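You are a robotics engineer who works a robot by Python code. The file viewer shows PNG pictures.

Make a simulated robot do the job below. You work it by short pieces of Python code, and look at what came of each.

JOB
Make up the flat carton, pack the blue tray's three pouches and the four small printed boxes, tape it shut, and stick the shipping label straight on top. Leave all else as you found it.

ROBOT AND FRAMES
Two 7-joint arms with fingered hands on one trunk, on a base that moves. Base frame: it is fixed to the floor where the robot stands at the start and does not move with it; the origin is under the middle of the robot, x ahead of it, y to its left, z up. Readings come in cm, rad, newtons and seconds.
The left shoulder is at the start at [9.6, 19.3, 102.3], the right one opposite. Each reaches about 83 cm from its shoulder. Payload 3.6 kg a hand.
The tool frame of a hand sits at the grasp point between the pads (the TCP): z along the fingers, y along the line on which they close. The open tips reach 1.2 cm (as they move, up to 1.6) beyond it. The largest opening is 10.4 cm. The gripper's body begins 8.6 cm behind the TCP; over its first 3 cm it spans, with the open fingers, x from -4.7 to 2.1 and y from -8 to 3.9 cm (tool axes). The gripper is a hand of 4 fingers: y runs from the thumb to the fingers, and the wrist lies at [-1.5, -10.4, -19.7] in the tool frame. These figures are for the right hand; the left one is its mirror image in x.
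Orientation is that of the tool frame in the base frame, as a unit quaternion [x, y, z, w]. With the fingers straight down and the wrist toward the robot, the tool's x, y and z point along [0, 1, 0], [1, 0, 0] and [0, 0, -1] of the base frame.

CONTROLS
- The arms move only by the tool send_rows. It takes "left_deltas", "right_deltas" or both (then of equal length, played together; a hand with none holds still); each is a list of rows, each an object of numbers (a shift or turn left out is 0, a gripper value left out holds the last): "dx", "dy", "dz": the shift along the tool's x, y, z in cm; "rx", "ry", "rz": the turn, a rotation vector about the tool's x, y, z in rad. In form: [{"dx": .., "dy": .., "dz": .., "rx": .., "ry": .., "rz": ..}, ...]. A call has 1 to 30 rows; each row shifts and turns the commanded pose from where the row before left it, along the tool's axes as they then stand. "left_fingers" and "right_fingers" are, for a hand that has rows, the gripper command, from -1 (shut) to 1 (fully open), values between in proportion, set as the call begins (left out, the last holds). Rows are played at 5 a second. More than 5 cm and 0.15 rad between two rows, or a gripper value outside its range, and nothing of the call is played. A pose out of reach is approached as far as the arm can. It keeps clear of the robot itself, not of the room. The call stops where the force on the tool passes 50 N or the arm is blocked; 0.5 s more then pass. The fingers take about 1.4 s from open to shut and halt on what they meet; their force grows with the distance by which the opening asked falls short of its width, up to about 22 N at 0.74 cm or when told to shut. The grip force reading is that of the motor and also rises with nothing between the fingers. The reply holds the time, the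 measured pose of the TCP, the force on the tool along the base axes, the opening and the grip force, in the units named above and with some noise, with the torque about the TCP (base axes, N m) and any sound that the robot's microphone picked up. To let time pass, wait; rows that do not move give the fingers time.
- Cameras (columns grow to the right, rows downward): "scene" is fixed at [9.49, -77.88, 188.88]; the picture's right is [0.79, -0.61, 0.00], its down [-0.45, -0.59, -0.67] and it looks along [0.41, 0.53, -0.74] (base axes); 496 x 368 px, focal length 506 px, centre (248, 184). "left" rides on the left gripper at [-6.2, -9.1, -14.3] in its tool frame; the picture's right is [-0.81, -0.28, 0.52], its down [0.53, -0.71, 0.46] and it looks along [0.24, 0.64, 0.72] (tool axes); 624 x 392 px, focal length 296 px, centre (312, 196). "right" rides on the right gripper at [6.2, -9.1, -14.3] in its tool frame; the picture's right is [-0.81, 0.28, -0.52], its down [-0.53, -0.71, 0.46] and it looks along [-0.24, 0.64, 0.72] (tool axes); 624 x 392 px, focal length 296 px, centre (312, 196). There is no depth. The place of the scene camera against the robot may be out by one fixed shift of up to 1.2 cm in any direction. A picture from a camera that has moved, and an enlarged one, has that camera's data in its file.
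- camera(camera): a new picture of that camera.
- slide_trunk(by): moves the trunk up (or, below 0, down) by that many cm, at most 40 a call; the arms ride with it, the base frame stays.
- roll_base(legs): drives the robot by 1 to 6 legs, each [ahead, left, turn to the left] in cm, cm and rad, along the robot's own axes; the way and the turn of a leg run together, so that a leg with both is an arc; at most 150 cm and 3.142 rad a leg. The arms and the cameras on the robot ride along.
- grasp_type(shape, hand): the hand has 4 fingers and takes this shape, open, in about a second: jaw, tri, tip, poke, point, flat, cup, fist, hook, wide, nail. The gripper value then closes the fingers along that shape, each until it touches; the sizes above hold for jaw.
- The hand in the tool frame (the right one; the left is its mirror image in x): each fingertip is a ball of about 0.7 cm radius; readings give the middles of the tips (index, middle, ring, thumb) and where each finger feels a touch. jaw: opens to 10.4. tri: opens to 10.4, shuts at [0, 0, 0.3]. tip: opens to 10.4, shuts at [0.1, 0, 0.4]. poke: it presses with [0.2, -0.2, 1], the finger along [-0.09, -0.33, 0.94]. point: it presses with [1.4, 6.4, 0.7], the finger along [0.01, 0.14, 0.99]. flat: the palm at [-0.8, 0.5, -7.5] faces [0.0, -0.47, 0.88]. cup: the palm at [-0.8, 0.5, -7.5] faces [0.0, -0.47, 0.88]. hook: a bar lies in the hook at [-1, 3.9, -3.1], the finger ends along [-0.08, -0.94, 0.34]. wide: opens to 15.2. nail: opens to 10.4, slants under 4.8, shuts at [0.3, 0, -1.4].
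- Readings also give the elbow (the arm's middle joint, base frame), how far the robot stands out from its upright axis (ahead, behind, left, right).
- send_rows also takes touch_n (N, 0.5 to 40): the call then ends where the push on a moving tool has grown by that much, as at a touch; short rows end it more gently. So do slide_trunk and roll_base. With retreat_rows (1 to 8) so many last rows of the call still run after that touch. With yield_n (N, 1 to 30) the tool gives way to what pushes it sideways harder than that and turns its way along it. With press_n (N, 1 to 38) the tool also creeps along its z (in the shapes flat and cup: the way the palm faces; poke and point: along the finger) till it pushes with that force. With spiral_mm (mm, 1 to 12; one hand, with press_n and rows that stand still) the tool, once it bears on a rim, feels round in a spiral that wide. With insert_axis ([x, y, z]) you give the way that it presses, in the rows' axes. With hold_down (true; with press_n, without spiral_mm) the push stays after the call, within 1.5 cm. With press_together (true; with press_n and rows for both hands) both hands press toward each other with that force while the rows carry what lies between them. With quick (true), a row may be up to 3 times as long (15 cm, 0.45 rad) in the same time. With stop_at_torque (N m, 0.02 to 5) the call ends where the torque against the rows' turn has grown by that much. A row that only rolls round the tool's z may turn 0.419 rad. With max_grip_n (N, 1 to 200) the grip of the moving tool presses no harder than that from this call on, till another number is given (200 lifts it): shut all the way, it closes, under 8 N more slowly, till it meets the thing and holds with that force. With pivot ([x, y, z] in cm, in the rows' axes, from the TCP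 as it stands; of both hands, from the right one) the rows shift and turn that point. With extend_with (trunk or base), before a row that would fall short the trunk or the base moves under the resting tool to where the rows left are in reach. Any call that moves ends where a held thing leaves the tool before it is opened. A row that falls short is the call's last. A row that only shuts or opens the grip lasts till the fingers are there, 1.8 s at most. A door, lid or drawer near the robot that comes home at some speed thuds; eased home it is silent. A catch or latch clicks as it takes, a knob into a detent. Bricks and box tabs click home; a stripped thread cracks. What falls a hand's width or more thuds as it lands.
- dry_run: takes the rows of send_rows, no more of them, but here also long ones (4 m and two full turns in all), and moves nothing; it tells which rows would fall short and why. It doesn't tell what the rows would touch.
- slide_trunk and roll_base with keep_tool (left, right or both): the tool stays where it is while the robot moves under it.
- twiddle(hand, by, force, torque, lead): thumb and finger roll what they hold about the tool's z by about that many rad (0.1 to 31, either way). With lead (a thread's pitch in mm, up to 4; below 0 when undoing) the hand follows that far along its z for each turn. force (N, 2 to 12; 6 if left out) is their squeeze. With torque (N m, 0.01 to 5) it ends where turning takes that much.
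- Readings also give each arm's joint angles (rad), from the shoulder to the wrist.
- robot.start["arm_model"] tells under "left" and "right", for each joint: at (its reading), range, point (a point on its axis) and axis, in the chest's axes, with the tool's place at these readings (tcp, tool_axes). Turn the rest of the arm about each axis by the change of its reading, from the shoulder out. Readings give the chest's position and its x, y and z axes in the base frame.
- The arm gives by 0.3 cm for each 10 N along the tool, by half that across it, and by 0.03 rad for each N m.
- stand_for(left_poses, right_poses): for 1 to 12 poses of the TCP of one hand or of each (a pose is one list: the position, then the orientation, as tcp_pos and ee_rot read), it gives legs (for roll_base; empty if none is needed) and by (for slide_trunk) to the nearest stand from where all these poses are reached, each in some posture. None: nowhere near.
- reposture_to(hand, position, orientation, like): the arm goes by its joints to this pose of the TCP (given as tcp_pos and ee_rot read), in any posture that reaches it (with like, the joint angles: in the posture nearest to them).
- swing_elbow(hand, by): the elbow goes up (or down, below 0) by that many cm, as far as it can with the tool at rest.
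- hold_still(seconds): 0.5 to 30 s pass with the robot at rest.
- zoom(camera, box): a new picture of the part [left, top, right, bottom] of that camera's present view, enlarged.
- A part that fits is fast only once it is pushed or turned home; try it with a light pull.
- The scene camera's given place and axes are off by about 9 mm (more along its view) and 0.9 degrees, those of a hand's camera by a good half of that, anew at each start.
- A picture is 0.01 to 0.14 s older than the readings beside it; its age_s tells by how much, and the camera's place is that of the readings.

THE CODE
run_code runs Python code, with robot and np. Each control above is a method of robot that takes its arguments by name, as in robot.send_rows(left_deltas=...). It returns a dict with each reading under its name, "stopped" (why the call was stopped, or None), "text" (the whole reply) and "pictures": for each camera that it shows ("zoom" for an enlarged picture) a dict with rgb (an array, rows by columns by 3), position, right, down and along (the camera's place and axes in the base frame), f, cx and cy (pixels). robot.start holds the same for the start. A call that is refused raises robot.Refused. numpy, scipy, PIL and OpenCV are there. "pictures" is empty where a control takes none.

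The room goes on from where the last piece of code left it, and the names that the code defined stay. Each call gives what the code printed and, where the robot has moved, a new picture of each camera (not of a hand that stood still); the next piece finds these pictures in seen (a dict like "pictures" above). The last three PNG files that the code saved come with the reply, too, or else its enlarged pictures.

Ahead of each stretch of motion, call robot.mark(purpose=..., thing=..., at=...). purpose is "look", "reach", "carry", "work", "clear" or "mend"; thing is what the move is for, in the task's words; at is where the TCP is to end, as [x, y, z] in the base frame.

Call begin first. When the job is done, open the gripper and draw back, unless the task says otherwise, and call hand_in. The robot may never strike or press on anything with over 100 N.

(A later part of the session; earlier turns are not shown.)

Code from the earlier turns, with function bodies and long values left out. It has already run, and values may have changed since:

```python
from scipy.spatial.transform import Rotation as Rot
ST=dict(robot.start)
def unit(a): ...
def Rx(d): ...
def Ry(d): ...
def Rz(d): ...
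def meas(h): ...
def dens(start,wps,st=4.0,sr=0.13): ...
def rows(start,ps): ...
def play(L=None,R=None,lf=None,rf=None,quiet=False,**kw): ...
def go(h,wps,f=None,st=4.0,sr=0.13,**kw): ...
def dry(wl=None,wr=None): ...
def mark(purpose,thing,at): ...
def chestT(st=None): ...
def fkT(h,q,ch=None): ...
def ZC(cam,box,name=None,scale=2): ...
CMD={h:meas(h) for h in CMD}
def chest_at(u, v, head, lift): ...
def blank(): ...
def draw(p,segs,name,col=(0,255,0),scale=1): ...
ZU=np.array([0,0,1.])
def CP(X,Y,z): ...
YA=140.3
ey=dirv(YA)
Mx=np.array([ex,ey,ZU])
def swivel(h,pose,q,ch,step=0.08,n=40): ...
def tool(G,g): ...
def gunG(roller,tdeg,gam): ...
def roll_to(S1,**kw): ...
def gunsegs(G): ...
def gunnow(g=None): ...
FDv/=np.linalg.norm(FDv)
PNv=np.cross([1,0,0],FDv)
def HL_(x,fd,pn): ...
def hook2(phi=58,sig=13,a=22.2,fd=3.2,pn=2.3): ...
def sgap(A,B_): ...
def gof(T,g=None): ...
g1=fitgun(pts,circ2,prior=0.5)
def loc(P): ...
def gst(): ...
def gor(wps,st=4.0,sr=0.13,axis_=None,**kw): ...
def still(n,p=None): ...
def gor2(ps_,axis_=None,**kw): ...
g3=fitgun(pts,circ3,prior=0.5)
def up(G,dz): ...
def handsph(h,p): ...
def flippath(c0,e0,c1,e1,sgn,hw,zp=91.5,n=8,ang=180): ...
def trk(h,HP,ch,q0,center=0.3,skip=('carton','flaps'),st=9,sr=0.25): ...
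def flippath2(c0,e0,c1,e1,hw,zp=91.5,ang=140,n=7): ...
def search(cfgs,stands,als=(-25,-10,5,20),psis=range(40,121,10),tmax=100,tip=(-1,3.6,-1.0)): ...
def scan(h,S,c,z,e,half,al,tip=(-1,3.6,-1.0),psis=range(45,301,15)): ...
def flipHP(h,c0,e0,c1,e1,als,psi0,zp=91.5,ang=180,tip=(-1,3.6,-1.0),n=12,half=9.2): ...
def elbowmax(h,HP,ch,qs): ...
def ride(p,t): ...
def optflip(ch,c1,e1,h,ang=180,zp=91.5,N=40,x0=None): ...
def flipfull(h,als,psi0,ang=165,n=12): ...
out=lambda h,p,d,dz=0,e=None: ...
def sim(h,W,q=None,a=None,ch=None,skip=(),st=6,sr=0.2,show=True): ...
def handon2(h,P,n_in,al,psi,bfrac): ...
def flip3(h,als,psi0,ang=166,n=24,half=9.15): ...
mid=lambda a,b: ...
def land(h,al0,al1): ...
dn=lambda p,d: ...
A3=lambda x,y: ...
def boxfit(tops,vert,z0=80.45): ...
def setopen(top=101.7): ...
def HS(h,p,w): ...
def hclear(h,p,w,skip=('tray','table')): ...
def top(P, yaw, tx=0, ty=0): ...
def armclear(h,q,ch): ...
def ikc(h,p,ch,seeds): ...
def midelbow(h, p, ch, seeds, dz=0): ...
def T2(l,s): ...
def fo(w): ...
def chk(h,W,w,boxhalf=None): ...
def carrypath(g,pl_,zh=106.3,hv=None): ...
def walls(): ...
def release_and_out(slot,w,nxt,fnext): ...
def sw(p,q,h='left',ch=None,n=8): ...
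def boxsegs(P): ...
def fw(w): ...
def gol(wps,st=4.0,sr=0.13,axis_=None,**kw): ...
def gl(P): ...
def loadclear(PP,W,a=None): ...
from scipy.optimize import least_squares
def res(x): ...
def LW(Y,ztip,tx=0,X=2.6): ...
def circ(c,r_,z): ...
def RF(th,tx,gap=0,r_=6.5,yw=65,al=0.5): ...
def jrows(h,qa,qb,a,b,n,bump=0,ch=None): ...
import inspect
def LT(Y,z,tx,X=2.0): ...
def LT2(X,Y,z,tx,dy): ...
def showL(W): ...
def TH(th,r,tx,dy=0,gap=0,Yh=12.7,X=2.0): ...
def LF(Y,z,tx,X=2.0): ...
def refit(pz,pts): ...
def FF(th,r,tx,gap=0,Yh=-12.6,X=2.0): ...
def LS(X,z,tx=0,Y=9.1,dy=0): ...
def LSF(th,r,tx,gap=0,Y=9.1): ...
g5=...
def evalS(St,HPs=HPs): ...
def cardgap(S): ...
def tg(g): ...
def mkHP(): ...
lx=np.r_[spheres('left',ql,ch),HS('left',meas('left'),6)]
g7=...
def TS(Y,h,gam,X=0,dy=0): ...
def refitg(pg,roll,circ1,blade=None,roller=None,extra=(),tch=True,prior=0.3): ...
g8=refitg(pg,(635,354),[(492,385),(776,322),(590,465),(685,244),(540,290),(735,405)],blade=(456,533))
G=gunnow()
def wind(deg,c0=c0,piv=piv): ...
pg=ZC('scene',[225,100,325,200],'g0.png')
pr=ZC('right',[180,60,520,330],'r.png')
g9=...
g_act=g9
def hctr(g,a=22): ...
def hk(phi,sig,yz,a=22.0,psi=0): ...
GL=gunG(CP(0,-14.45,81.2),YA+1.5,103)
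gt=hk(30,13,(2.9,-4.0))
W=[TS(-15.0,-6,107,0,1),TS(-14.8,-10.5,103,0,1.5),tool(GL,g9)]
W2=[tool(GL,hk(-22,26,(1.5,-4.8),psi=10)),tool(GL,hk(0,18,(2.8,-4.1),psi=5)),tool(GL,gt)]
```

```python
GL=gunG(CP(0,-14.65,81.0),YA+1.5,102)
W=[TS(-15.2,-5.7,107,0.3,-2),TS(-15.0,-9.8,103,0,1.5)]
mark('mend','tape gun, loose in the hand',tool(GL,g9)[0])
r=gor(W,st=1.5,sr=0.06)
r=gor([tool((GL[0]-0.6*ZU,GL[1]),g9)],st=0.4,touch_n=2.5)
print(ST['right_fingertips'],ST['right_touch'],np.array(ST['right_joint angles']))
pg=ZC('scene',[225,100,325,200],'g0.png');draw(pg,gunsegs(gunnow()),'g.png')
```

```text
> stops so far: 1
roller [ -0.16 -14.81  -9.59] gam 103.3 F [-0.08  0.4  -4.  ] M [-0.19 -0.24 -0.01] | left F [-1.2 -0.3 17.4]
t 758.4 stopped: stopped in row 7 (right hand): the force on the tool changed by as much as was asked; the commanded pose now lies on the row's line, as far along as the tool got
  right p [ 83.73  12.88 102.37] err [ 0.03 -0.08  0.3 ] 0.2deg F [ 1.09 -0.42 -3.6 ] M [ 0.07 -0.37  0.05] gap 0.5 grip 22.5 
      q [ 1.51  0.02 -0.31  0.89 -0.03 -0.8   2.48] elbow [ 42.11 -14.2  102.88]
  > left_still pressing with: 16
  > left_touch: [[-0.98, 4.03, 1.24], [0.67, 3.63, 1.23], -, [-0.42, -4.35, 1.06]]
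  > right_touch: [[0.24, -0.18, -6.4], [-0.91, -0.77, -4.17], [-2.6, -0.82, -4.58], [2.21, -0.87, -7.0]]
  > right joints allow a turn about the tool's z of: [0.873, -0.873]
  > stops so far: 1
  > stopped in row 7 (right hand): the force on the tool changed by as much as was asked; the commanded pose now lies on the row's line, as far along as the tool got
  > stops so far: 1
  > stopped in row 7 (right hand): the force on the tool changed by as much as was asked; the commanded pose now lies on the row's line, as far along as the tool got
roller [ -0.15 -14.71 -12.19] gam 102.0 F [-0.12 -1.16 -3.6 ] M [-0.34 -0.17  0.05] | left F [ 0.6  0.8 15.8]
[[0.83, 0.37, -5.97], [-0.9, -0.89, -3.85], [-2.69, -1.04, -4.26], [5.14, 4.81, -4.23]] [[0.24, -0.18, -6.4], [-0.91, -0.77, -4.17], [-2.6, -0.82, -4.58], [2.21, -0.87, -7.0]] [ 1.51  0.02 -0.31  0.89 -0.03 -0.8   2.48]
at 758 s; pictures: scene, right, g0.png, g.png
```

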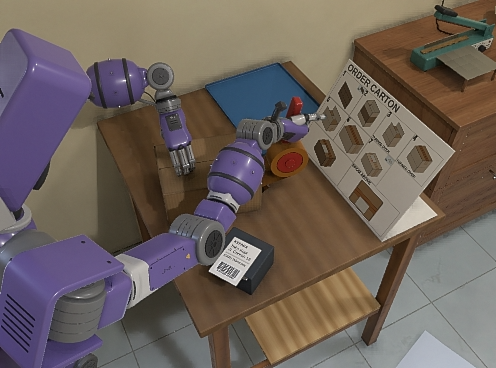

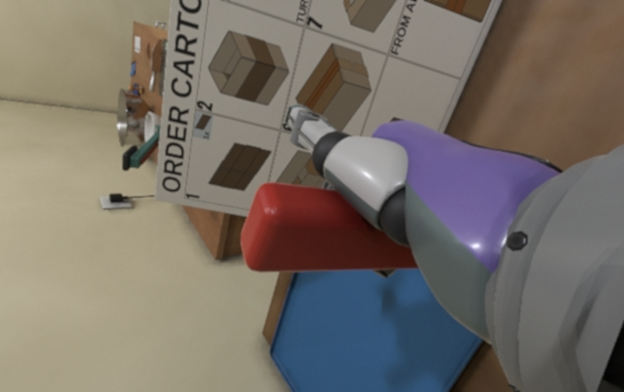

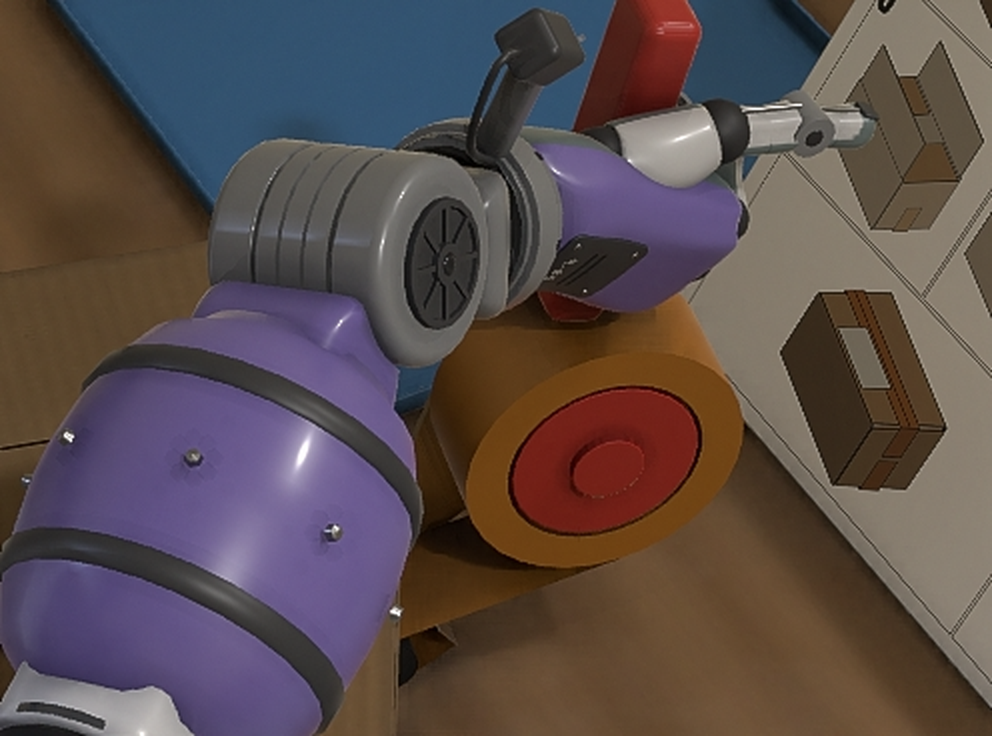

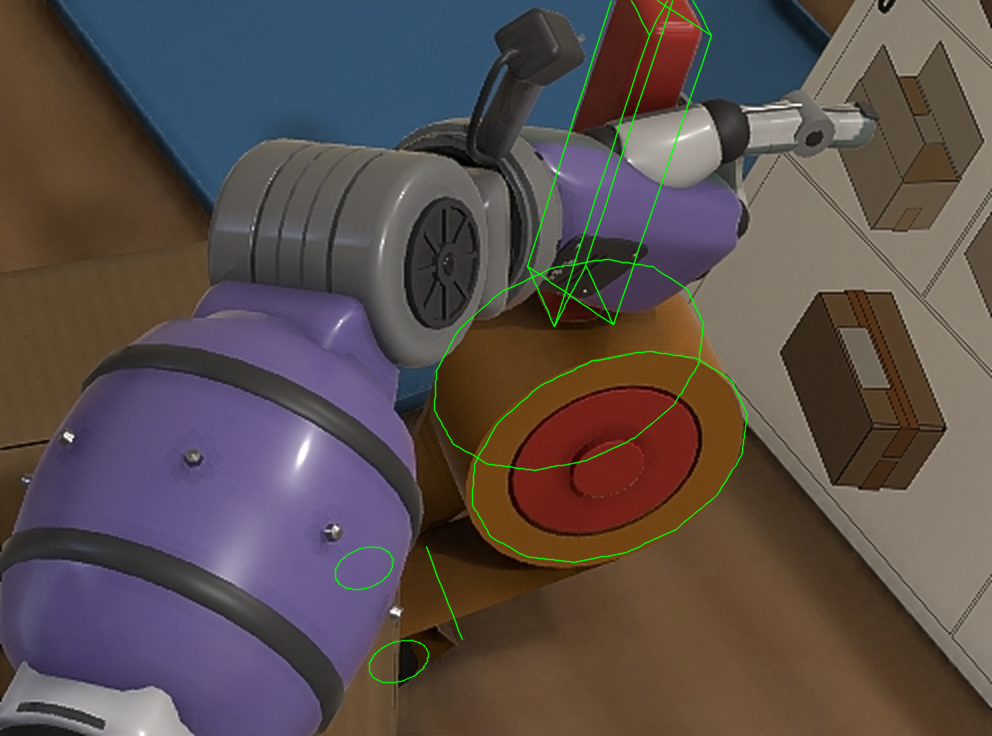

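```python
def hk2(phi,fd,pn,a=22.2):
    R_=Rx(phi-58)@Rz(13)@Rx(58);return (np.array([a,3.6,0])-R_@HL_(-1,fd,pn),R_)
for g in (g3,g5,g7,g9,hook2()): 
    at_=g[1][0];print('a_tool FD,PN',(at_@FDv).round(2),(at_@PNv).round(2),'ctr fd,pn',((hctr(g)-HL_(0,0,0))@FDv).round(2),((hctr(g)-HL_(0,0,0))@PNv).round(2))
CMD['right']=meas('right');GL=gunnow();GL=(GL[0]+np.array([0,0,81.1-GL[0][2]])+0.2*ey,GL[1])
Wo=[tool(GL,hk2(-18,2.0,2.0,21.8)),tool(GL,hk2(-10,3.3,2.2)),tool(GL,hk2(15,3.4,2.3)),tool(GL,hk2(42,3.4,2.25))]
for w in Wo: print(loc(w[0]),hclear('right',w,4,skip=()))
d=dry(None,Wo);sim('right',Wo);blank()
```

```text
a_tool FD,PN -0.04 0.28 ctr fd,pn 1.35 1.81
a_tool FD,PN -0.09 0.32 ctr fd,pn 0.92 1.9
a_tool FD,PN -0.14 0.27 ctr fd,pn 0.15 1.59
a_tool FD,PN -0.42 0.26 ctr fd,pn 0.06 1.75
a_tool FD,PN -0.02 0.22 ctr fd,pn 3.2 2.26
[  4.78 -23.15 103.6 ] (5.0, 'carton', 17)
[  4.14 -21.47 104.35] (5.9, 'carton', 16)
[  2.94 -19.96 104.66] (6.2, 'carton', 16)
[  1.21 -19.02 104.88] (9.2, 'carton', 16)
right hand would fall short: row 4 (row 4: joint 7 at its end (1 is at the shoulder); short by 0.5 cm and 0.105 rad; the last pose is in reach with the trunk moved by -5.0 cm; with extend_with the robot looks for a place from which the rows are in reach)
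right fingertips at the last pose, as now bent (base frame): [[78.5, -7.2, 103.8], [76.2, -5.4, 103.2], [75.6, -5.5, 101.5], [83.6, -5.2, 107.0]]
  r [ 1.3 -0.2  0.   1.1 -0.5 -0.4  2.2] e0.00 m0.22 (5.4, 'carton', 10) elb [ 36. -11.  97.] 
  r [ 1.2 -0.1 -0.1  1.2 -0.1 -0.4  2. ] e0.00 m0.34 (5.2, 'label', 5) elb [ 37. -14.  96.] 
  r [ 1.4  0.4 -0.6  1.   1.7 -0.3  1. ] e0.00 m0.49 (5.1, 'label', 5) elb [ 43. -24. 100.] 
  r [ 1.7  0.1 -0.   0.1  1.8 -1.2  0.1] e0.15 m0.08 (6.8, 'label', 7) elb [ 44. -19. 104.]
at 758 s; pictures: scene, x.png
```

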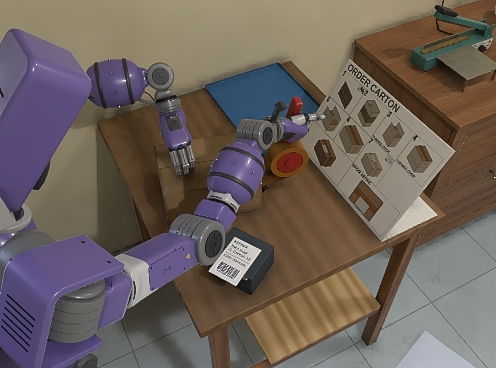

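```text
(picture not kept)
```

```python
for ph in (20,26,32):
    Wo=[tool(GL,hk2(-18,2.0,2.0,21.8)),tool(GL,hk2(-10,3.3,2.2)),tool(GL,hk2(8,3.4,2.3)),tool(GL,hk2(ph,3.4,2.3))]
    gf=hk2(ph-38,1.4,1.8);g_act=gf
    print(ph);d=robot.dry_run(right_deltas=rows(CMD['right'],Wo+[tool(GL,gf)]+mkHP()));print(d['text'].split('\n')[0])
    sim('right',Wo+[tool(GL,gf)]+mkHP()[1:2])
g_act=g9;blank()
```

```text
20
every row is in reach
  r [ 1.3 -0.2  0.   1.1 -0.5 -0.4  2.2] e0.00 m0.22 (5.4, 'carton', 10) elb [ 36. -11.  97.] 
  r [ 1.2 -0.1 -0.1  1.2 -0.1 -0.4  2. ] e0.00 m0.34 (5.2, 'label', 5) elb [ 37. -14.  96.] 
  r [ 1.3  0.3 -0.5  1.1  0.9 -0.2  1.6] e0.00 m0.51 (5.1, 'label', 5) elb [ 42. -23.  99.] 
  r [ 1.4  0.3 -0.4  0.9  1.8 -0.5  0.7] e0.00 m0.68 (6.5, 'carton', 11) elb [ 42. -22. 100.] 
  r [ 1.3 -0.2  0.1  1.  -0.4 -0.4  2. ] e0.00 m0.16 (5.5, 'carton', 8) elb [36. -9. 98.] 
  r [ 1.5 -0.2  0.1  0.9 -0.3 -0.6  2.1] e0.00 m0.24 (11.0, 'carton', 8) elb [ 40. -10. 104.] 
26
every row is in reach
  r [ 1.3 -0.2  0.   1.1 -0.5 -0.4  2.2] e0.00 m0.22 (5.4, 'carton', 10) elb [ 36. -11.  97.] 
  r [ 1.2 -0.1 -0.1  1.2 -0.1 -0.4  2. ] e0.00 m0.34 (5.2, 'label', 5) elb [ 37. -14.  96.] 
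  r [ 1.3  0.3 -0.5  1.1  0.9 -0.2  1.6] e0.00 m0.51 (5.1, 'label', 5) elb [ 42. -23.  99.] 
  r [ 1.4  0.2 -0.2  0.8  1.8 -0.7  0.6] e0.00 m0.62 (6.7, 'carton', 11) elb [ 43. -21. 101.] 
  r [ 1.3 -0.1  0.   1.  -0.1 -0.4  1.9] e0.00 m0.25 (5.7, 'carton', 10) elb [ 37. -12.  98.] 
  r [ 1.5 -0.1  0.   0.9 -0.1 -0.6  2. ] e0.00 m0.28 (8.1, 'label', 4) elb [ 41. -12. 103.] 
32
every row is in reach
  r [ 1.3 -0.2  0.   1.1 -0.5 -0.4  2.2] e0.00 m0.22 (5.4, 'carton', 10) elb [ 36. -11.  97.] 
  r [ 1.2 -0.1 -0.1  1.2 -0.1 -0.4  2. ] e0.00 m0.34 (5.2, 'label', 5) elb [ 37. -14.  96.] 
  r [ 1.3  0.3 -0.5  1.1  0.9 -0.2  1.6] e0.00 m0.51 (5.1, 'label', 5) elb [ 42. -23.  99.] 
  r [ 1.5  0.2 -0.1  0.6  1.8 -0.9  0.4] e0.00 m0.54 (6.6, 'carton', 11) elb [ 44. -19. 103.] 
  r [ 1.3 -0.1 -0.1  1.   0.2 -0.4  1.7] e0.00 m0.35 (5.9, 'carton', 10) elb [ 38. -14.  98.] 
  r [ 1.5 -0.  -0.   0.9  0.2 -0.6  1.9] e0.00 m0.36 (7.5, 'label', 4) elb [ 42. -14. 103.]
at 758 s; pictures: scene, x.png
```

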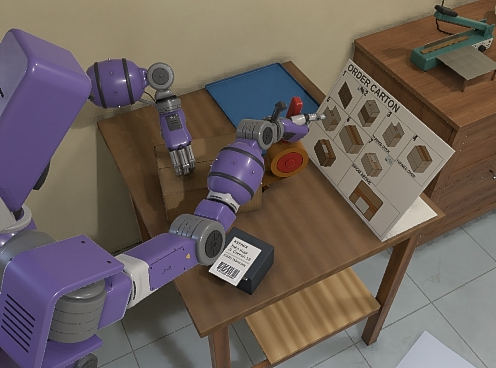

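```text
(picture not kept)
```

```python
Wo=[tool(GL,hk2(-18,2.2,2.0,21.8)),tool(GL,hk2(-8,3.3,2.2))]
ps_=still(3)+dens(CMD['right'],Wo,0.9,0.07)
r=play(R=ps_,rf=1)
print(ST['right_fingertips'])
pg=ZC('scene',[225,100,325,200],'g0.png');draw(pg,gunsegs(GL),'g.png')
pr=ZC('right',[180,60,520,330]);draw(pr,gunsegs(GL),'r.png')
```

```text
t 762.1 stopped: None
  right p [ 78.64  13.03 104.63] err [-0.06 -0.06  0.25] 0.7deg F [1.79 0.2  0.  ] M [-0.03 -0.07  0.03] gap 3.99 grip 0.1 
      q [ 1.29  0.17 -0.45  1.2  -0.16 -0.45  2.51] elbow [ 40.39 -19.64  97.12]
  > left_still pressing with: 16
  > left_touch: [[-1.01, 3.96, 1.21], [0.64, 3.75, 1.18], -, [-0.34, -4.29, 1.26]]
  > right_touch: [-, -, [-2.93, 2.64, -1.66], -]
  > right joints allow a turn about the tool's z of: [1.745, -1.047]
  > stops so far: 1
[[0.83, 3.33, -1.59], [-1.01, 3.7, -1.07], [-2.79, 3.13, -1.49], [5.0, 4.82, -4.21]]
at 762 s; pictures: scene, right, g0.png, g.png, r.png
```

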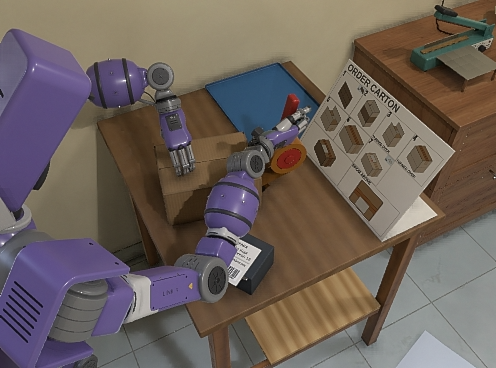

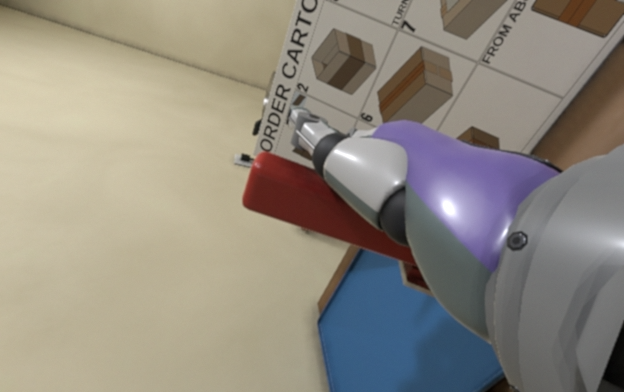

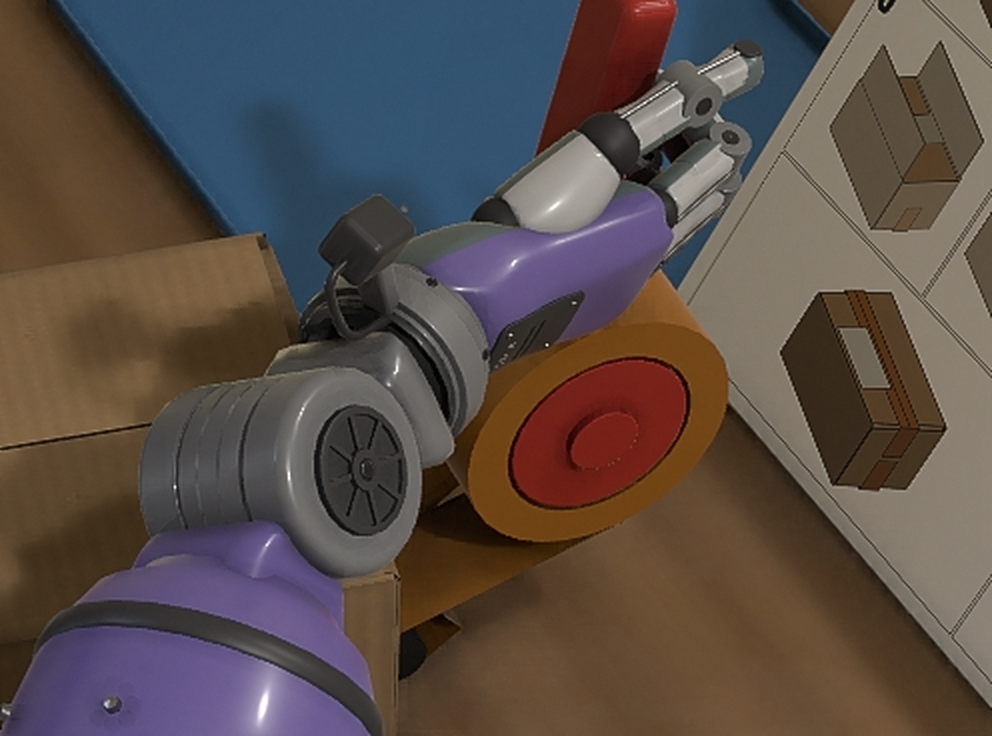

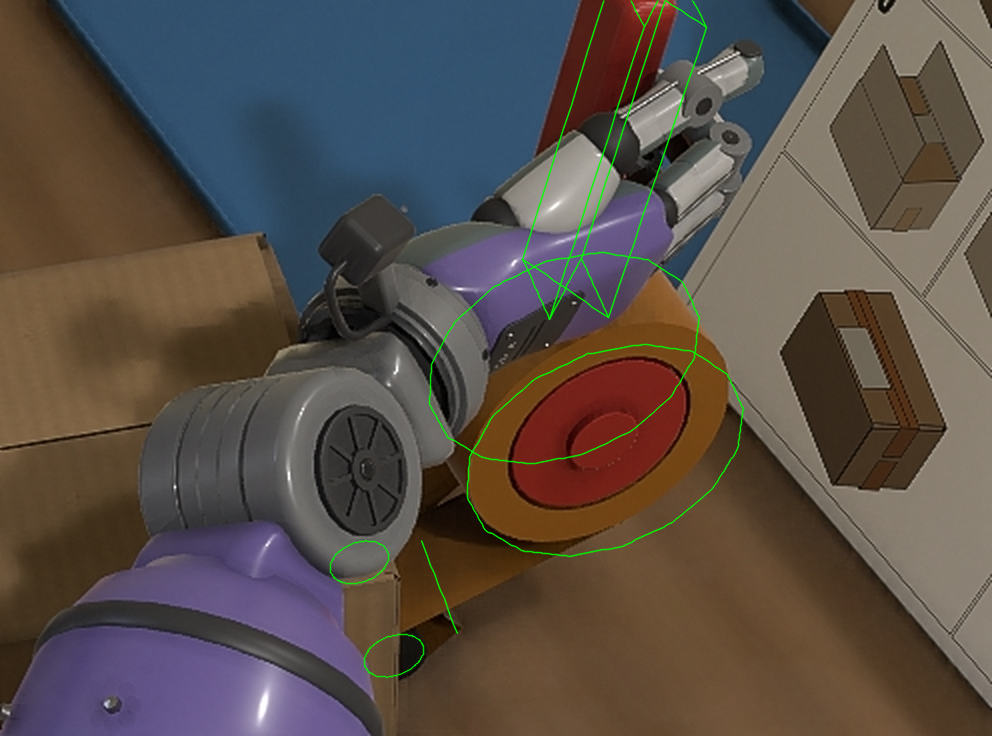

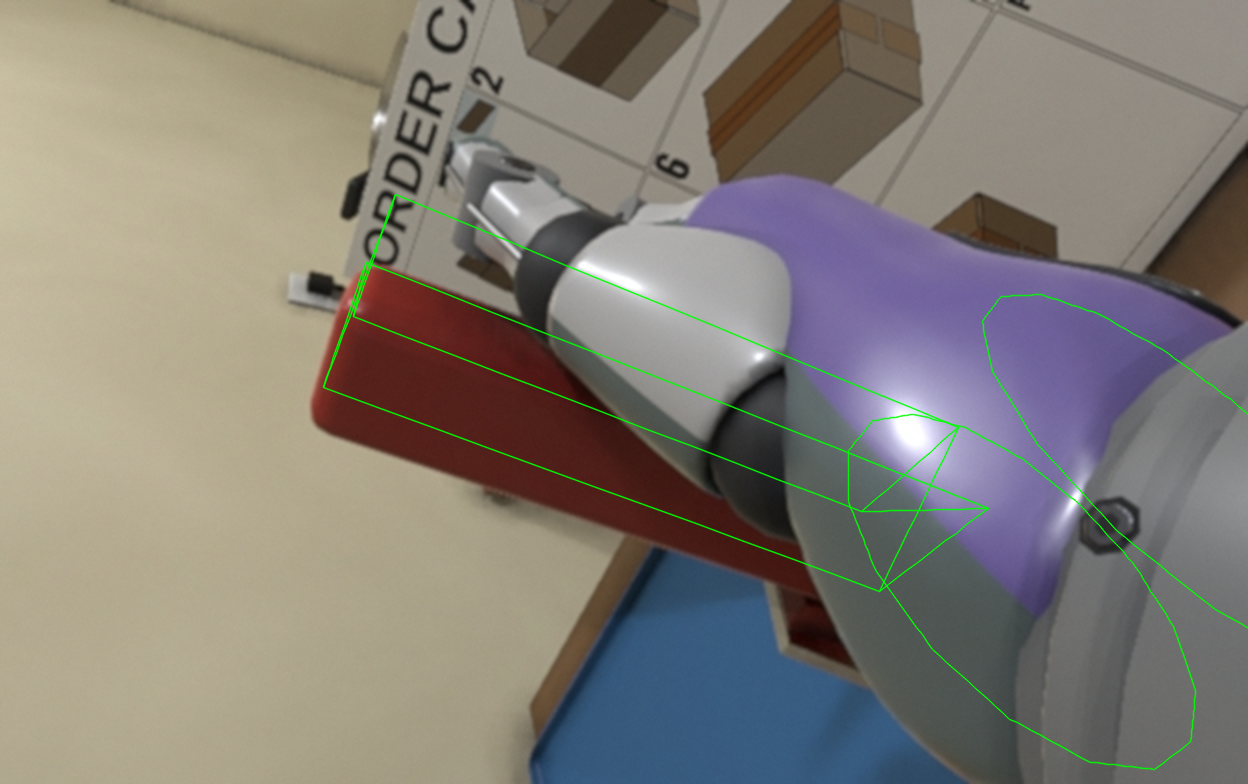

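```python
g_act=(GL[1].T@(meas('right')[0]-GL[0]),GL[1].T@meas('right')[1])
def fitstand(pg,pr,roll,circ1,lines,extra=(),tch=()):
    g=fitgun2([(pg,roll,(10.5,5.95,-2.55))]+list(extra),circ=[(pg,circ1,(10.5,5.95,-2.55,5.4))],lines=lines,tch=tch,g0=g_act,prior=0.05)
    print(g[0].round(2),np.degrees(Rot.from_matrix(g[1]).as_euler('ZXY')).round(1));at_=g[1][0]
    print('a_tool FD,PN',(at_@FDv).round(2),(at_@PNv).round(2),'ctr fd,pn',((hctr(g)-HL_(0,0,0))@FDv).round(2),((hctr(g)-HL_(0,0,0))@PNv).round(2));return g
g10=fitstand(pg,pr,(599,432),[(468,470),(728,385),(545,541),(660,323),(530,365),(670,490)],
  [(pr,[(330,436),(760,579)],((16.4,2.7,1.45),(29.4,2.7,1.45))),(pr,[(375,264),(515,316)],((16.4,4.5,-1.45),(29.4,4.5,-1.45)))],extra=[(pg,(461,628),(1.1,2.35,-2.55)),(pg,(398,655),(0,0,-2.55))],tch=[(ST['right_touch'][2],1,4.55,0.7)])
g_act=g10;gst();print(tg(g10) if 0 else g10[0]+g10[1]@np.array(ST['right_touch'][2]),'\n',Mx@gunnow()[1])
print([ (g10[0]+g10[1]@np.array(t)).round(1).tolist() for t in ST['right_fingertips']])
draw(pg,gunsegs(gunnow()),'g.png');draw(pr,gunsegs(gunnow()),'r.png')
```

```text
shift [ 0.03 -0.49  0.82] rot [ 7.2 -1.3 -0.8] res [-0.03  0.06 -0.05 -0.05  0.05  0.02  0.1   0.04  0.03  0.06  0.08  0.03  0.05  0.09 -0.07 -0.05  0.05  0.   -0.02  0.04]
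[24.51  2.76  3.17] [  8.  -14.8  14.6]
a_tool FD,PN -0.02 0.25 ctr fd,pn 3.27 3.05
roller [ -0.25 -14.4  -11.78] gam 101.1 F [ 0.67 -1.67  0.  ] M [-0.07  0.01  0.03] | left F [-0.4 -1.5 15. ]
[20.96  4.62  1.65] 
 [[ 0.03  0.15  0.99]
 [-0.19 -0.97  0.16]
 [ 0.98 -0.19  0.  ]]
[[24.5, 5.6, 0.6], [22.8, 5.9, 1.5], [21.1, 5.1, 1.7], [27.8, 6.6, -3.2]]
at 762 s; pictures: g.png, r.png
```

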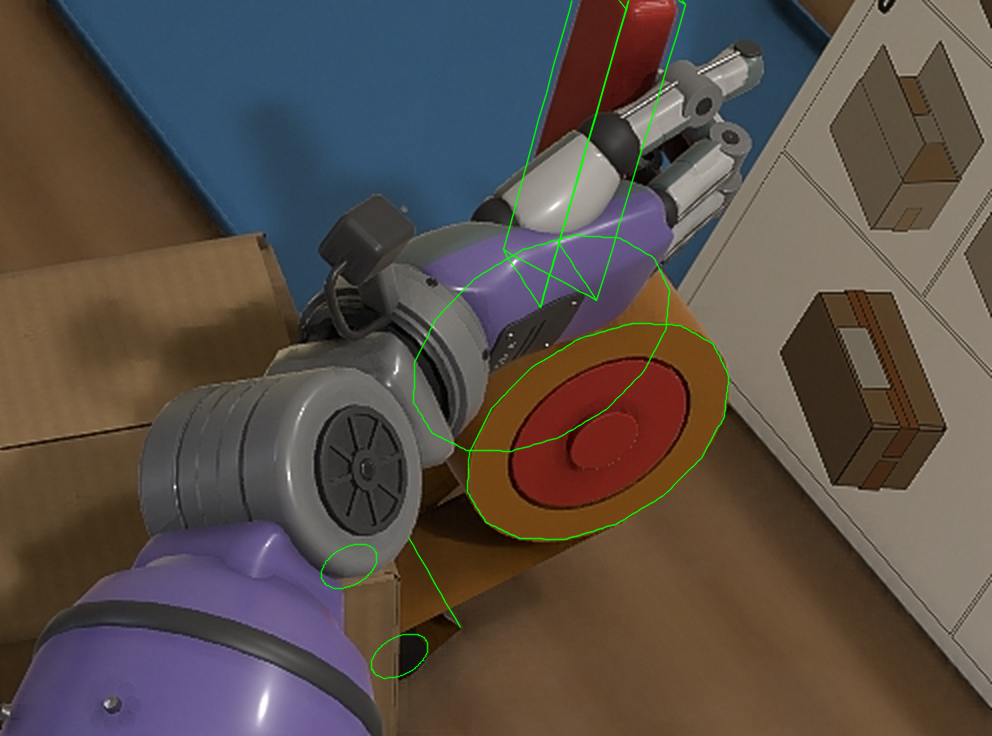

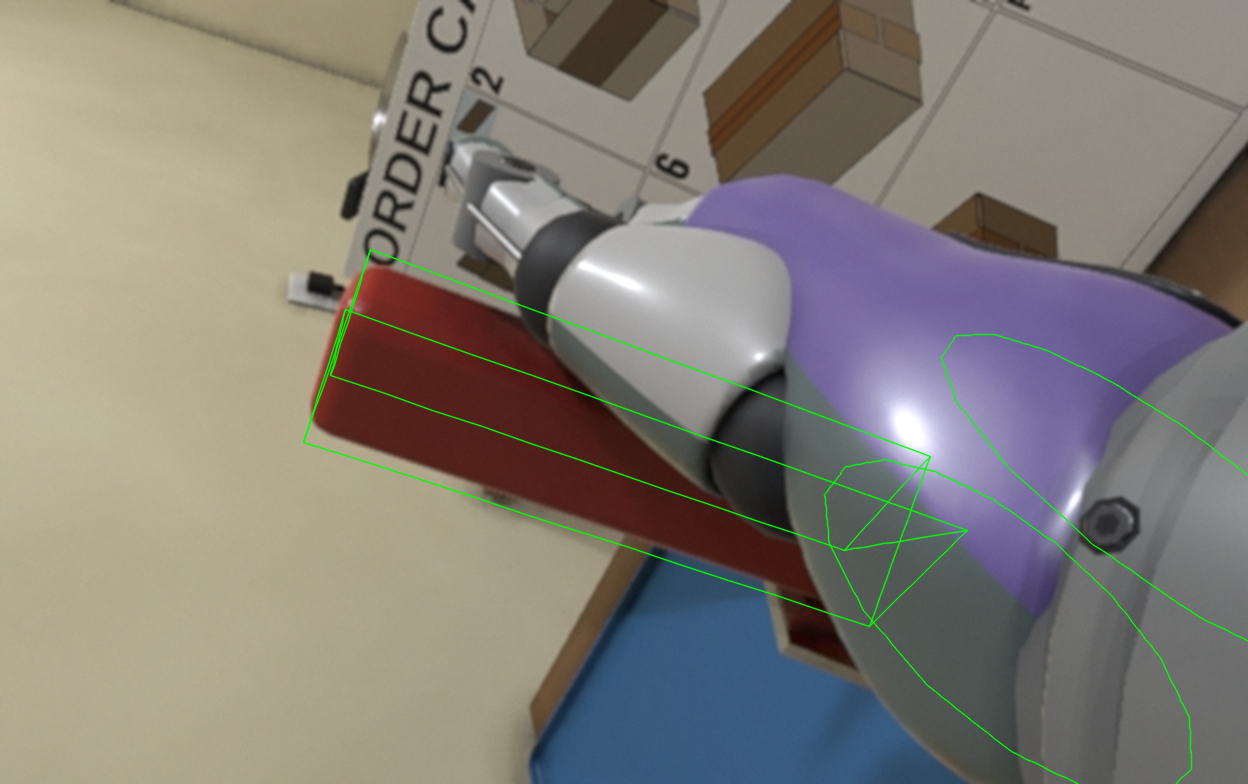

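```python
GL=gunnow();q_now=np.array(ST['right_joint angles']);ql=np.array(ST['left_joint angles'])
g_act=g3;HP3=mkHP();g_act=g10
def Wre(ph): return [CMD['right'],tool(GL,hk2(0,3.1,2.6)),tool(GL,hk2(20,3.1,2.3)),tool(GL,hk2(35,3.5,2.0)),tool(GL,hk2(ph,3.9,1.9))]
for St,lf_ in [((2.3,-11,24.2),15),((2.3,-11,24.2),5),((8,-9,24),15),((8,-11,30),15),((10,-9,30),15),((10,-10,36),15),((7,-9,34),15),((13,-10,30),15),((7,-9,30),8)]:
    cht=chest_at(*St,lf_);o=[]
    for ph in(40,47,55):
        w=Wre(ph)[-1];wr_=w[0]+w[1]@np.array([-1.5,-10.4,-19.7]);shd_=fkT('right',q_now,cht)[2][1];o.append(round(float(np.linalg.norm(wr_-shd_)),1))
    print(St,lf_,'wrist-shoulder',o)
    if lf_==15: evalS(St,HP3)
w=meas('right');print(np.linalg.norm(w[0]+w[1]@np.array([-1.5,-10.4,-19.7])-fkT('right',q_now,chestT())[2][1]))
```

```text
(2.3, -11, 24.2) 15 wrist-shoulder [62.7, 65.1, 67.9]
(2.3, -11, 24.2) 0.29 (5.4, 'label', 4) [ 1.5  0.2 -0.4  0.8  1.2 -0.5  1.5] [ 0.9 -0.1 -1.   2.1 -0.7 -0.7  2. ] [ 0.7 -0.1 -1.1  1.9 -1.4 -0.5  2.3] torso 5.7 Lgap [6.8, 1.8, 2.2, 2.9, 2.1, -0.0] Lm 0.60 [ 19.  35. 111.]
(2.3, -11, 24.2) 5 wrist-shoulder [59.3, 61.7, 64.6]
(8, -9, 24) 15 wrist-shoulder [56.9, 59.3, 62.2]
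(8, -9, 24) 0.25 (1.2, 'label', 4) [ 1.3  0.2 -0.2  1.3  0.8 -0.7  1.8] [ 0.8 -0.1 -1.1  2.2 -0.9 -0.9  2. ] [ 0.6 -0.  -1.3  2.  -1.5 -0.6  2.3] torso 1.8 Lgap [6.8, 1.8, 2.2, 3.3, 2.1, -0.0] Lm 0.57 [ 18.  40. 111.]
(8, -11, 30) 15 wrist-shoulder [55.7, 58.1, 60.9]
(8, -11, 30) 0.24 (0.4, 'label', 4) [ 1.2  0.2 -0.   1.4  0.7 -0.7  1.8] [ 0.8 -0.1 -1.1  2.2 -0.9 -0.9  2. ] [ 0.7 -0.  -1.3  2.  -1.5 -0.7  2.3] torso 3.2 Lgap [6.8, 1.8, 2.2, 2.8, 2.1, -0.0] Lm 0.59 [ 18.  37. 111.]
(10, -9, 30) 15 wrist-shoulder [53.4, 55.8, 58.6]
(10, -9, 30) 0.15 (-1.2, 'label', 4) [ 1.1  0.2  0.   1.5  0.7 -0.8  1.8] [ 0.7 -0.1 -1.1  2.3 -1.  -0.9  1.9] [ 0.6  0.  -1.3  2.  -1.5 -0.8  2.3] torso 1.2 Lgap [6.8, 1.8, 2.2, 3.1, 2.1, -0.0] Lm 0.59 [ 18.  40. 111.]
(10, -10, 36) 15 wrist-shoulder [52.0, 54.5, 57.3]
(10, -10, 36) 0.11 (-2.0, 'label', 4) [ 1.1  0.2  0.1  1.6  0.7 -0.8  1.8] [ 0.7 -0.1 -1.1  2.3 -1.  -0.9  1.9] [ 0.7  0.  -1.3  2.1 -1.5 -0.8  2.3] torso 2.1 Lgap [6.8, 1.8, 2.2, 3.1, 2.1, -0.0] Lm 0.60 [ 18.  38. 111.]
(7, -9, 34) 15 wrist-shoulder [55.1, 57.6, 60.4]
(7, -9, 34) 0.14 (-0.4, 'label', 4) [ 1.2  0.3  0.1  1.4  0.8 -0.7  1.8] [ 0.7 -0.1 -1.   2.3 -0.9 -0.9  1.9] [ 0.6  0.1 -1.2  2.1 -1.5 -0.7  2.3] torso 2.8 Lgap [6.8, 1.8, 2.2, 3.6, 2.1, -0.0] Lm 0.62 [ 18.  37. 110.]
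(13, -10, 30) 15 wrist-shoulder [50.8, 53.2, 56.0]
(13, -10, 30) 0.15 (-2.0, 'label', 4) [ 1.1  0.2  0.   1.6  0.6 -0.8  1.9] [ 0.8 -0.1 -1.2  2.2 -1.1 -1.   2. ] [ 0.7 -0.  -1.4  2.  -1.5 -0.9  2.3] torso 0.5 Lgap [6.8, 1.8, 2.2, 1.5, 2.1, -0.0] Lm 0.57 [ 18.  40. 111.]
(7, -9, 30) 8 wrist-shoulder [53.6, 56.0, 58.9]
52.906892109231315
at 762 s; pictures: none, as the robot has not moved
```

```python
r=roll_to((8.3,-11,30),keep_tool='both')
print(ST['right_fingertips'])
pg=ZC('scene',[225,100,325,200],'g0.png');draw(pg,gunsegs(GL),'g.png')
W=Wre(48)[1:];dry(None,W);sim('right',W)
```

```text
t 764.5 stopped: None
  left p [49.71 17.08 94.06] err [ 0.04 -0.16 -0.13] 0.5deg F [ 1.12 -0.62 14.8 ] M [ 0.04 -0.    0.11] gap 6.03 grip 0.0 
      q [ 1.95  0.5  -1.48  1.35  2.1  -1.43 -1.39] elbow [ 23.61  34.3  113.88]
  right p [ 78.55  13.16 104.42] err [-0.15  0.08  0.04] 0.2deg F [ 1.02 -0.03  0.5 ] M [ 0.02 -0.05  0.02] gap 3.99 grip 0.0 
      q [ 1.07  0.28 -0.38  1.61 -0.2  -0.66  2.53] elbow [ 44.1  -21.35  93.22]
  > left_still pressing with: 16
  > left_touch: [[-0.86, 3.88, 1.13], [0.72, 3.69, 1.27], -, [-0.39, -4.3, 1.15]]
  > right_touch: [-, -, [-2.78, 2.57, -1.71], -]
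  > stops so far: 1
base [  8.4 -10.8  29.9]
[[0.83, 3.33, -1.59], [-1.01, 3.7, -1.07], [-2.79, 3.05, -1.68], [5.0, 4.82, -4.21]]
every row is in reach
right fingertips at the last pose, as now bent (base frame): [[79.0, -1.6, 104.7], [78.3, -0.6, 103.1], [77.4, -1.2, 101.5], [83.0, -3.6, 107.3]]
  r [ 1.   0.3 -0.2  1.5  0.5 -0.5  1.9] e0.00 m0.62 (1.3, 'label', 4) elb [ 44. -23.  93.] 
  r [ 1.2  0.5 -0.5  1.3  1.8 -0.4  0.9] e0.00 m0.91 (5.2, 'printer', 5) elb [ 48. -27.  97.] 
  r [ 1.2  0.3 -0.1  1.1  1.8 -0.9  0.6] e0.00 m0.74 (4.1, 'label', 4) elb [ 48. -22.  97.] 
  r [ 1.4  0.3  0.   0.7  1.8 -1.3  0.4] e0.00 m0.65 (5.4, 'label', 4) elb [ 51. -19. 101.]
at 765 s; pictures: scene, g0.png, g.png
```

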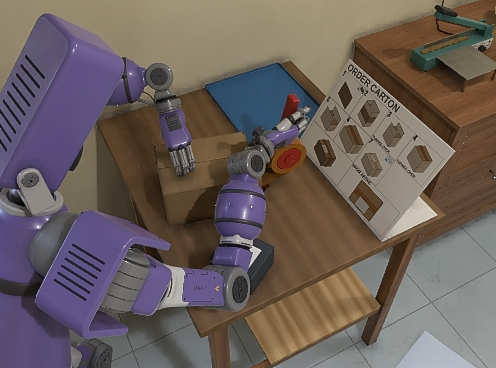

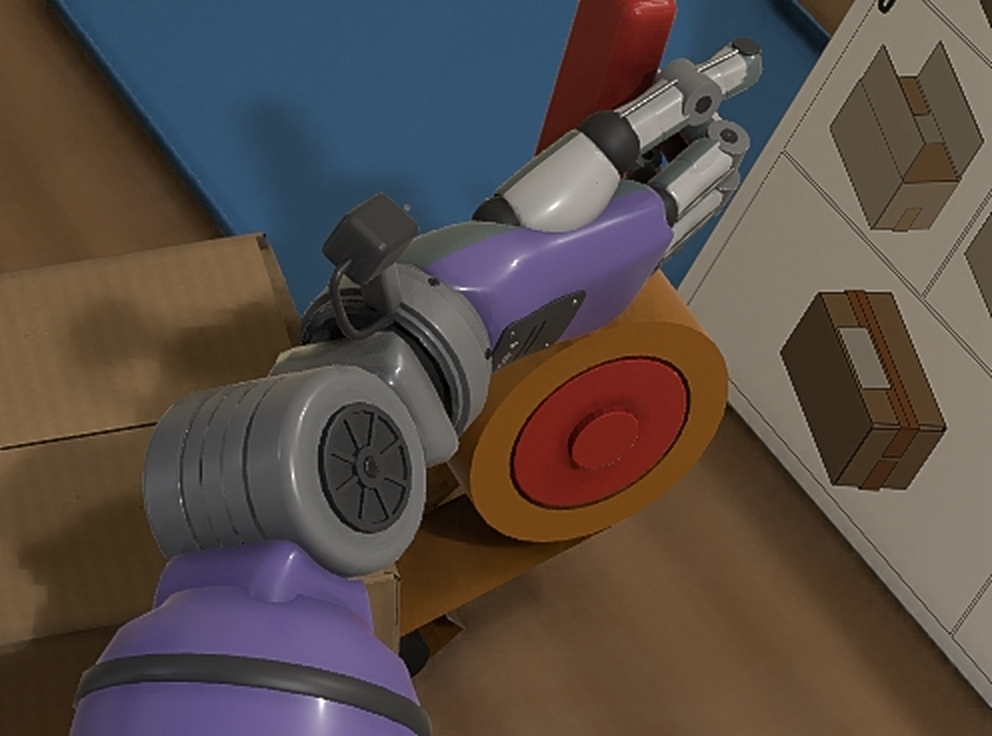

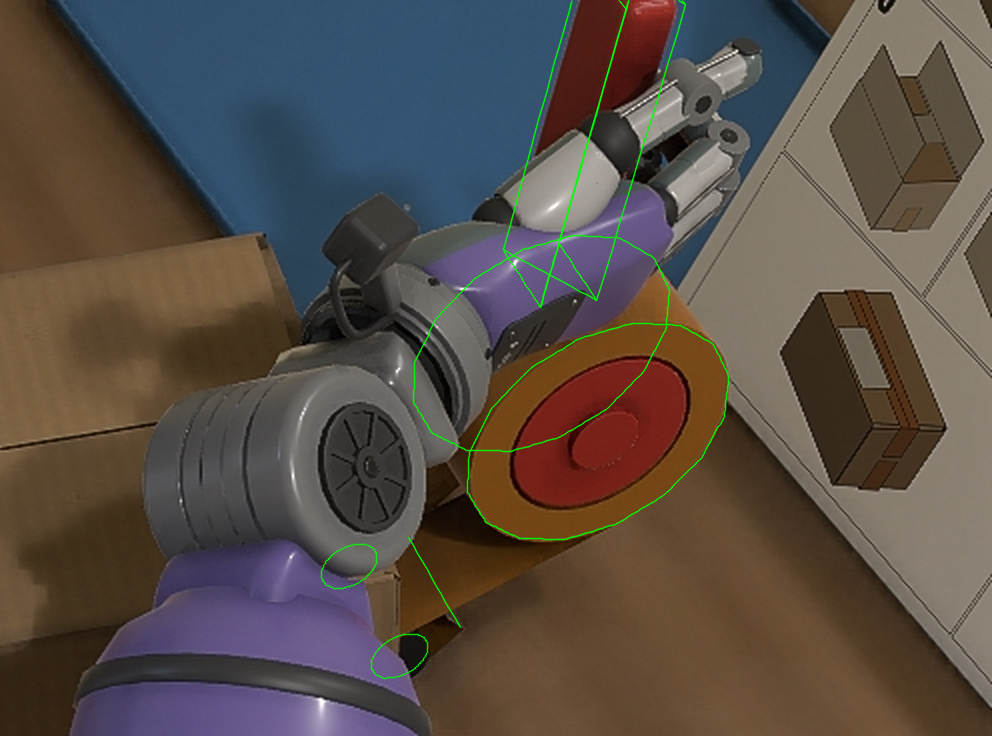

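```python
ch=chestT();qn=np.array(ST['right_joint angles'])
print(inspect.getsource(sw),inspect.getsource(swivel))
def swang(q,ch=ch):
    P=fkT('right',q,ch)[2];n=unit(P[5]-P[1]);e=P[3]-P[1];e=e-n*(e@n);dn_=unit(-ZU+n*n[2]);return np.degrees(np.arctan2(np.cross(dn_,e)@n,dn_@e))
def iksw(p,q,ang,ch=ch):
    def f(x):
        P=fkT('right',x,ch);return np.r_[P[0]-p[0],30*Rot.from_matrix(P[1].T@p[1]).as_rotvec(),(swang(x,ch)-ang)*0.2]
    s=least_squares(f,q);return s.x,s.cost
a0_=swang(qn);print(a0_)
for da in(0,-15,-30,15):
    q=qn;o=[]
    for p in dens(CMD['right'],W,3,0.1):
        q,c_=iksw(p,q,a0_+da);o.append(q)
    print(da)
    for q in o[::2]+o[-1:]: print('   ',q.round(2),fkT('right',q,ch)[2][3].round(0),armclear('right',q,ch))
```

```text
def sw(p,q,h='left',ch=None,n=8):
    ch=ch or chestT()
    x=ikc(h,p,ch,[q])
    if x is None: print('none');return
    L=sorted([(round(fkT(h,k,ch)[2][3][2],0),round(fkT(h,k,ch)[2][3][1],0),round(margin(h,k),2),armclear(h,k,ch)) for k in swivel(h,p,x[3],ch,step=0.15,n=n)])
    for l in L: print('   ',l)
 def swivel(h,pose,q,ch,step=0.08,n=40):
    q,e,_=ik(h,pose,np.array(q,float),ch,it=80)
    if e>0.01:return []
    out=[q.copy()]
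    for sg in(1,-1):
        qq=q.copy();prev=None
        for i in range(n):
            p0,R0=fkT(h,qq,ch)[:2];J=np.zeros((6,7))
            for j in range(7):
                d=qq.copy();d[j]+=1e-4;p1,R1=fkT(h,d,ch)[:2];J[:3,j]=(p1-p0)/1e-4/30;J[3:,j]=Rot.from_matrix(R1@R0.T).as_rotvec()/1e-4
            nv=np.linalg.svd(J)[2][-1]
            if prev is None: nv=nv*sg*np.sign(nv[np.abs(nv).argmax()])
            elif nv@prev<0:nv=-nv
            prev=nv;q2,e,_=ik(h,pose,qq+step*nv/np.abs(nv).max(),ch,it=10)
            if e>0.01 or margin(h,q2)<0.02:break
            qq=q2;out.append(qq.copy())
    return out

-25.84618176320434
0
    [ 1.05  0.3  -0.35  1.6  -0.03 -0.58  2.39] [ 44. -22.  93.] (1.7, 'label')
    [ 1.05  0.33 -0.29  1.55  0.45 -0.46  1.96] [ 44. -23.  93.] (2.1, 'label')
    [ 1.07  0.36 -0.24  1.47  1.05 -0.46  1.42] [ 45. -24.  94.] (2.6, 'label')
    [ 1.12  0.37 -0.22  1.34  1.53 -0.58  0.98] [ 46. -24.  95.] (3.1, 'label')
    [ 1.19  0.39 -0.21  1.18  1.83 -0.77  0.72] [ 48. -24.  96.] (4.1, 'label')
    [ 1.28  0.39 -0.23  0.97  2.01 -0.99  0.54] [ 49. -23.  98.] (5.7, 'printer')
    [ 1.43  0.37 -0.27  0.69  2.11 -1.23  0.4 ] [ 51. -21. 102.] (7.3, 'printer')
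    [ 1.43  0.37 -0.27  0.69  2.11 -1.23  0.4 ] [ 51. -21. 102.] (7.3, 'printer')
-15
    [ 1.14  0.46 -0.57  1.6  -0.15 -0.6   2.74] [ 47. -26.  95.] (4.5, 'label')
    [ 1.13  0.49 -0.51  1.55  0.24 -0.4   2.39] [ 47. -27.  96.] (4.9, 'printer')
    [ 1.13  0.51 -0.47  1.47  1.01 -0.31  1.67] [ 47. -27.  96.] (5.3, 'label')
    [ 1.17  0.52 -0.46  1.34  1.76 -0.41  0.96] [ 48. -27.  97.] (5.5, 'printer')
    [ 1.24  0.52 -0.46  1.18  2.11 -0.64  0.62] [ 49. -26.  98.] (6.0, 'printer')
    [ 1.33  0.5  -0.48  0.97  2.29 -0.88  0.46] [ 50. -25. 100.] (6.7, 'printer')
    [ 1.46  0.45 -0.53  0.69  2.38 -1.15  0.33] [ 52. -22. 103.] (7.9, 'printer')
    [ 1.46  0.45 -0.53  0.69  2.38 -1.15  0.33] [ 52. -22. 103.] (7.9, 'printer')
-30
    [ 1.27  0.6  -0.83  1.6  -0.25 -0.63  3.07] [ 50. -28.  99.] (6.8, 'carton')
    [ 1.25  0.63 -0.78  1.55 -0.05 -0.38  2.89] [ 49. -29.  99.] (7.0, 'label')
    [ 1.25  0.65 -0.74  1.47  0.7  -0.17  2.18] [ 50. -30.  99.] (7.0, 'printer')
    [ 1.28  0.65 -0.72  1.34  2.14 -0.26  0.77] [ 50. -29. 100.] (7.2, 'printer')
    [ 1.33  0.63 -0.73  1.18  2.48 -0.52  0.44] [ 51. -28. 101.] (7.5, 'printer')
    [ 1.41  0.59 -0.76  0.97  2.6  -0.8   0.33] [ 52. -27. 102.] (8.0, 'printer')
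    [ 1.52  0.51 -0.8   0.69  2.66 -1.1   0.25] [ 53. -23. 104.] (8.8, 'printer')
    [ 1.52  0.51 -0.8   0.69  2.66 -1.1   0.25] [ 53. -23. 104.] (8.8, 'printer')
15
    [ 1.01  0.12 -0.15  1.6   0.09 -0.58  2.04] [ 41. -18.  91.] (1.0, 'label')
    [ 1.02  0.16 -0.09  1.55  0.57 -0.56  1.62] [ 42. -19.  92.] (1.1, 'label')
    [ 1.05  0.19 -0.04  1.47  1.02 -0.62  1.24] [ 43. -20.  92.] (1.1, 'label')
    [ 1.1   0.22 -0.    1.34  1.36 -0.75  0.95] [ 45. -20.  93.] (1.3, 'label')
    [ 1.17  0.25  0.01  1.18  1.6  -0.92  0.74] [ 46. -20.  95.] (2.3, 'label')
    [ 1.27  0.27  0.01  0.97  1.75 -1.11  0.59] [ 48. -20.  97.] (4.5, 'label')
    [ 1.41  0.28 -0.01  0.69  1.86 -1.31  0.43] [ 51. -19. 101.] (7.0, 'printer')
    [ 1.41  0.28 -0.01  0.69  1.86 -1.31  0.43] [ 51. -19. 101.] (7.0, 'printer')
at 765 s; pictures: none, as the robot has not moved
```

```python
W=[tool(GL,hk2(-8,3.0,2.0)),tool(GL,hk2(15,3.1,2.0)),tool(GL,hk2(35,3.5,1.8)),tool(GL,hk2(50,3.9,1.6))]
d=dry(None,W)
if 'every row' in d['text']:
    r=go('right',W,st=0.8,sr=0.05)
print(ST['right_fingertips'])
pg=ZC('scene',[225,100,325,200],'g0.png');draw(pg,gunsegs(GL),'g.png')
pr=ZC('right',[180,60,520,330]);draw(pr,gunsegs(GL),'r.png')
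```

```text
every row is in reach
right fingertips at the last pose, as now bent (base frame): [[78.7, -1.5, 104.8], [78.0, -0.6, 103.3], [77.1, -1.1, 101.6], [82.7, -3.4, 107.4]]
t 770.0 stopped: None
  right p [ 74.26  10.58 105.39] err [-0.02  0.01  0.11] 0.3deg F [-0.78  0.98 -0.5 ] M [ 0.01  0.02 -0.01] gap 4.01 grip 0.1 
      q [ 1.9   0.53 -2.07  0.62  0.74  1.21  3.02] elbow [ 54.67 -22.08 111.29]
  > left_still pressing with: 16
  > left_touch: [[-1.1, 3.9, 1.16], [0.57, 3.59, 1.21], -, [-0.35, -4.33, 1.05]]
  > right joints allow a turn about the tool's z of: [0.0, -0.349]
  > stops so far: 1
[[0.83, 3.33, -1.59], [-1.01, 3.7, -1.07], [-2.79, 3.05, -1.68], [5.0, 4.82, -4.21]]
at 770 s; pictures: scene, right, g0.png, g.png, r.png
```

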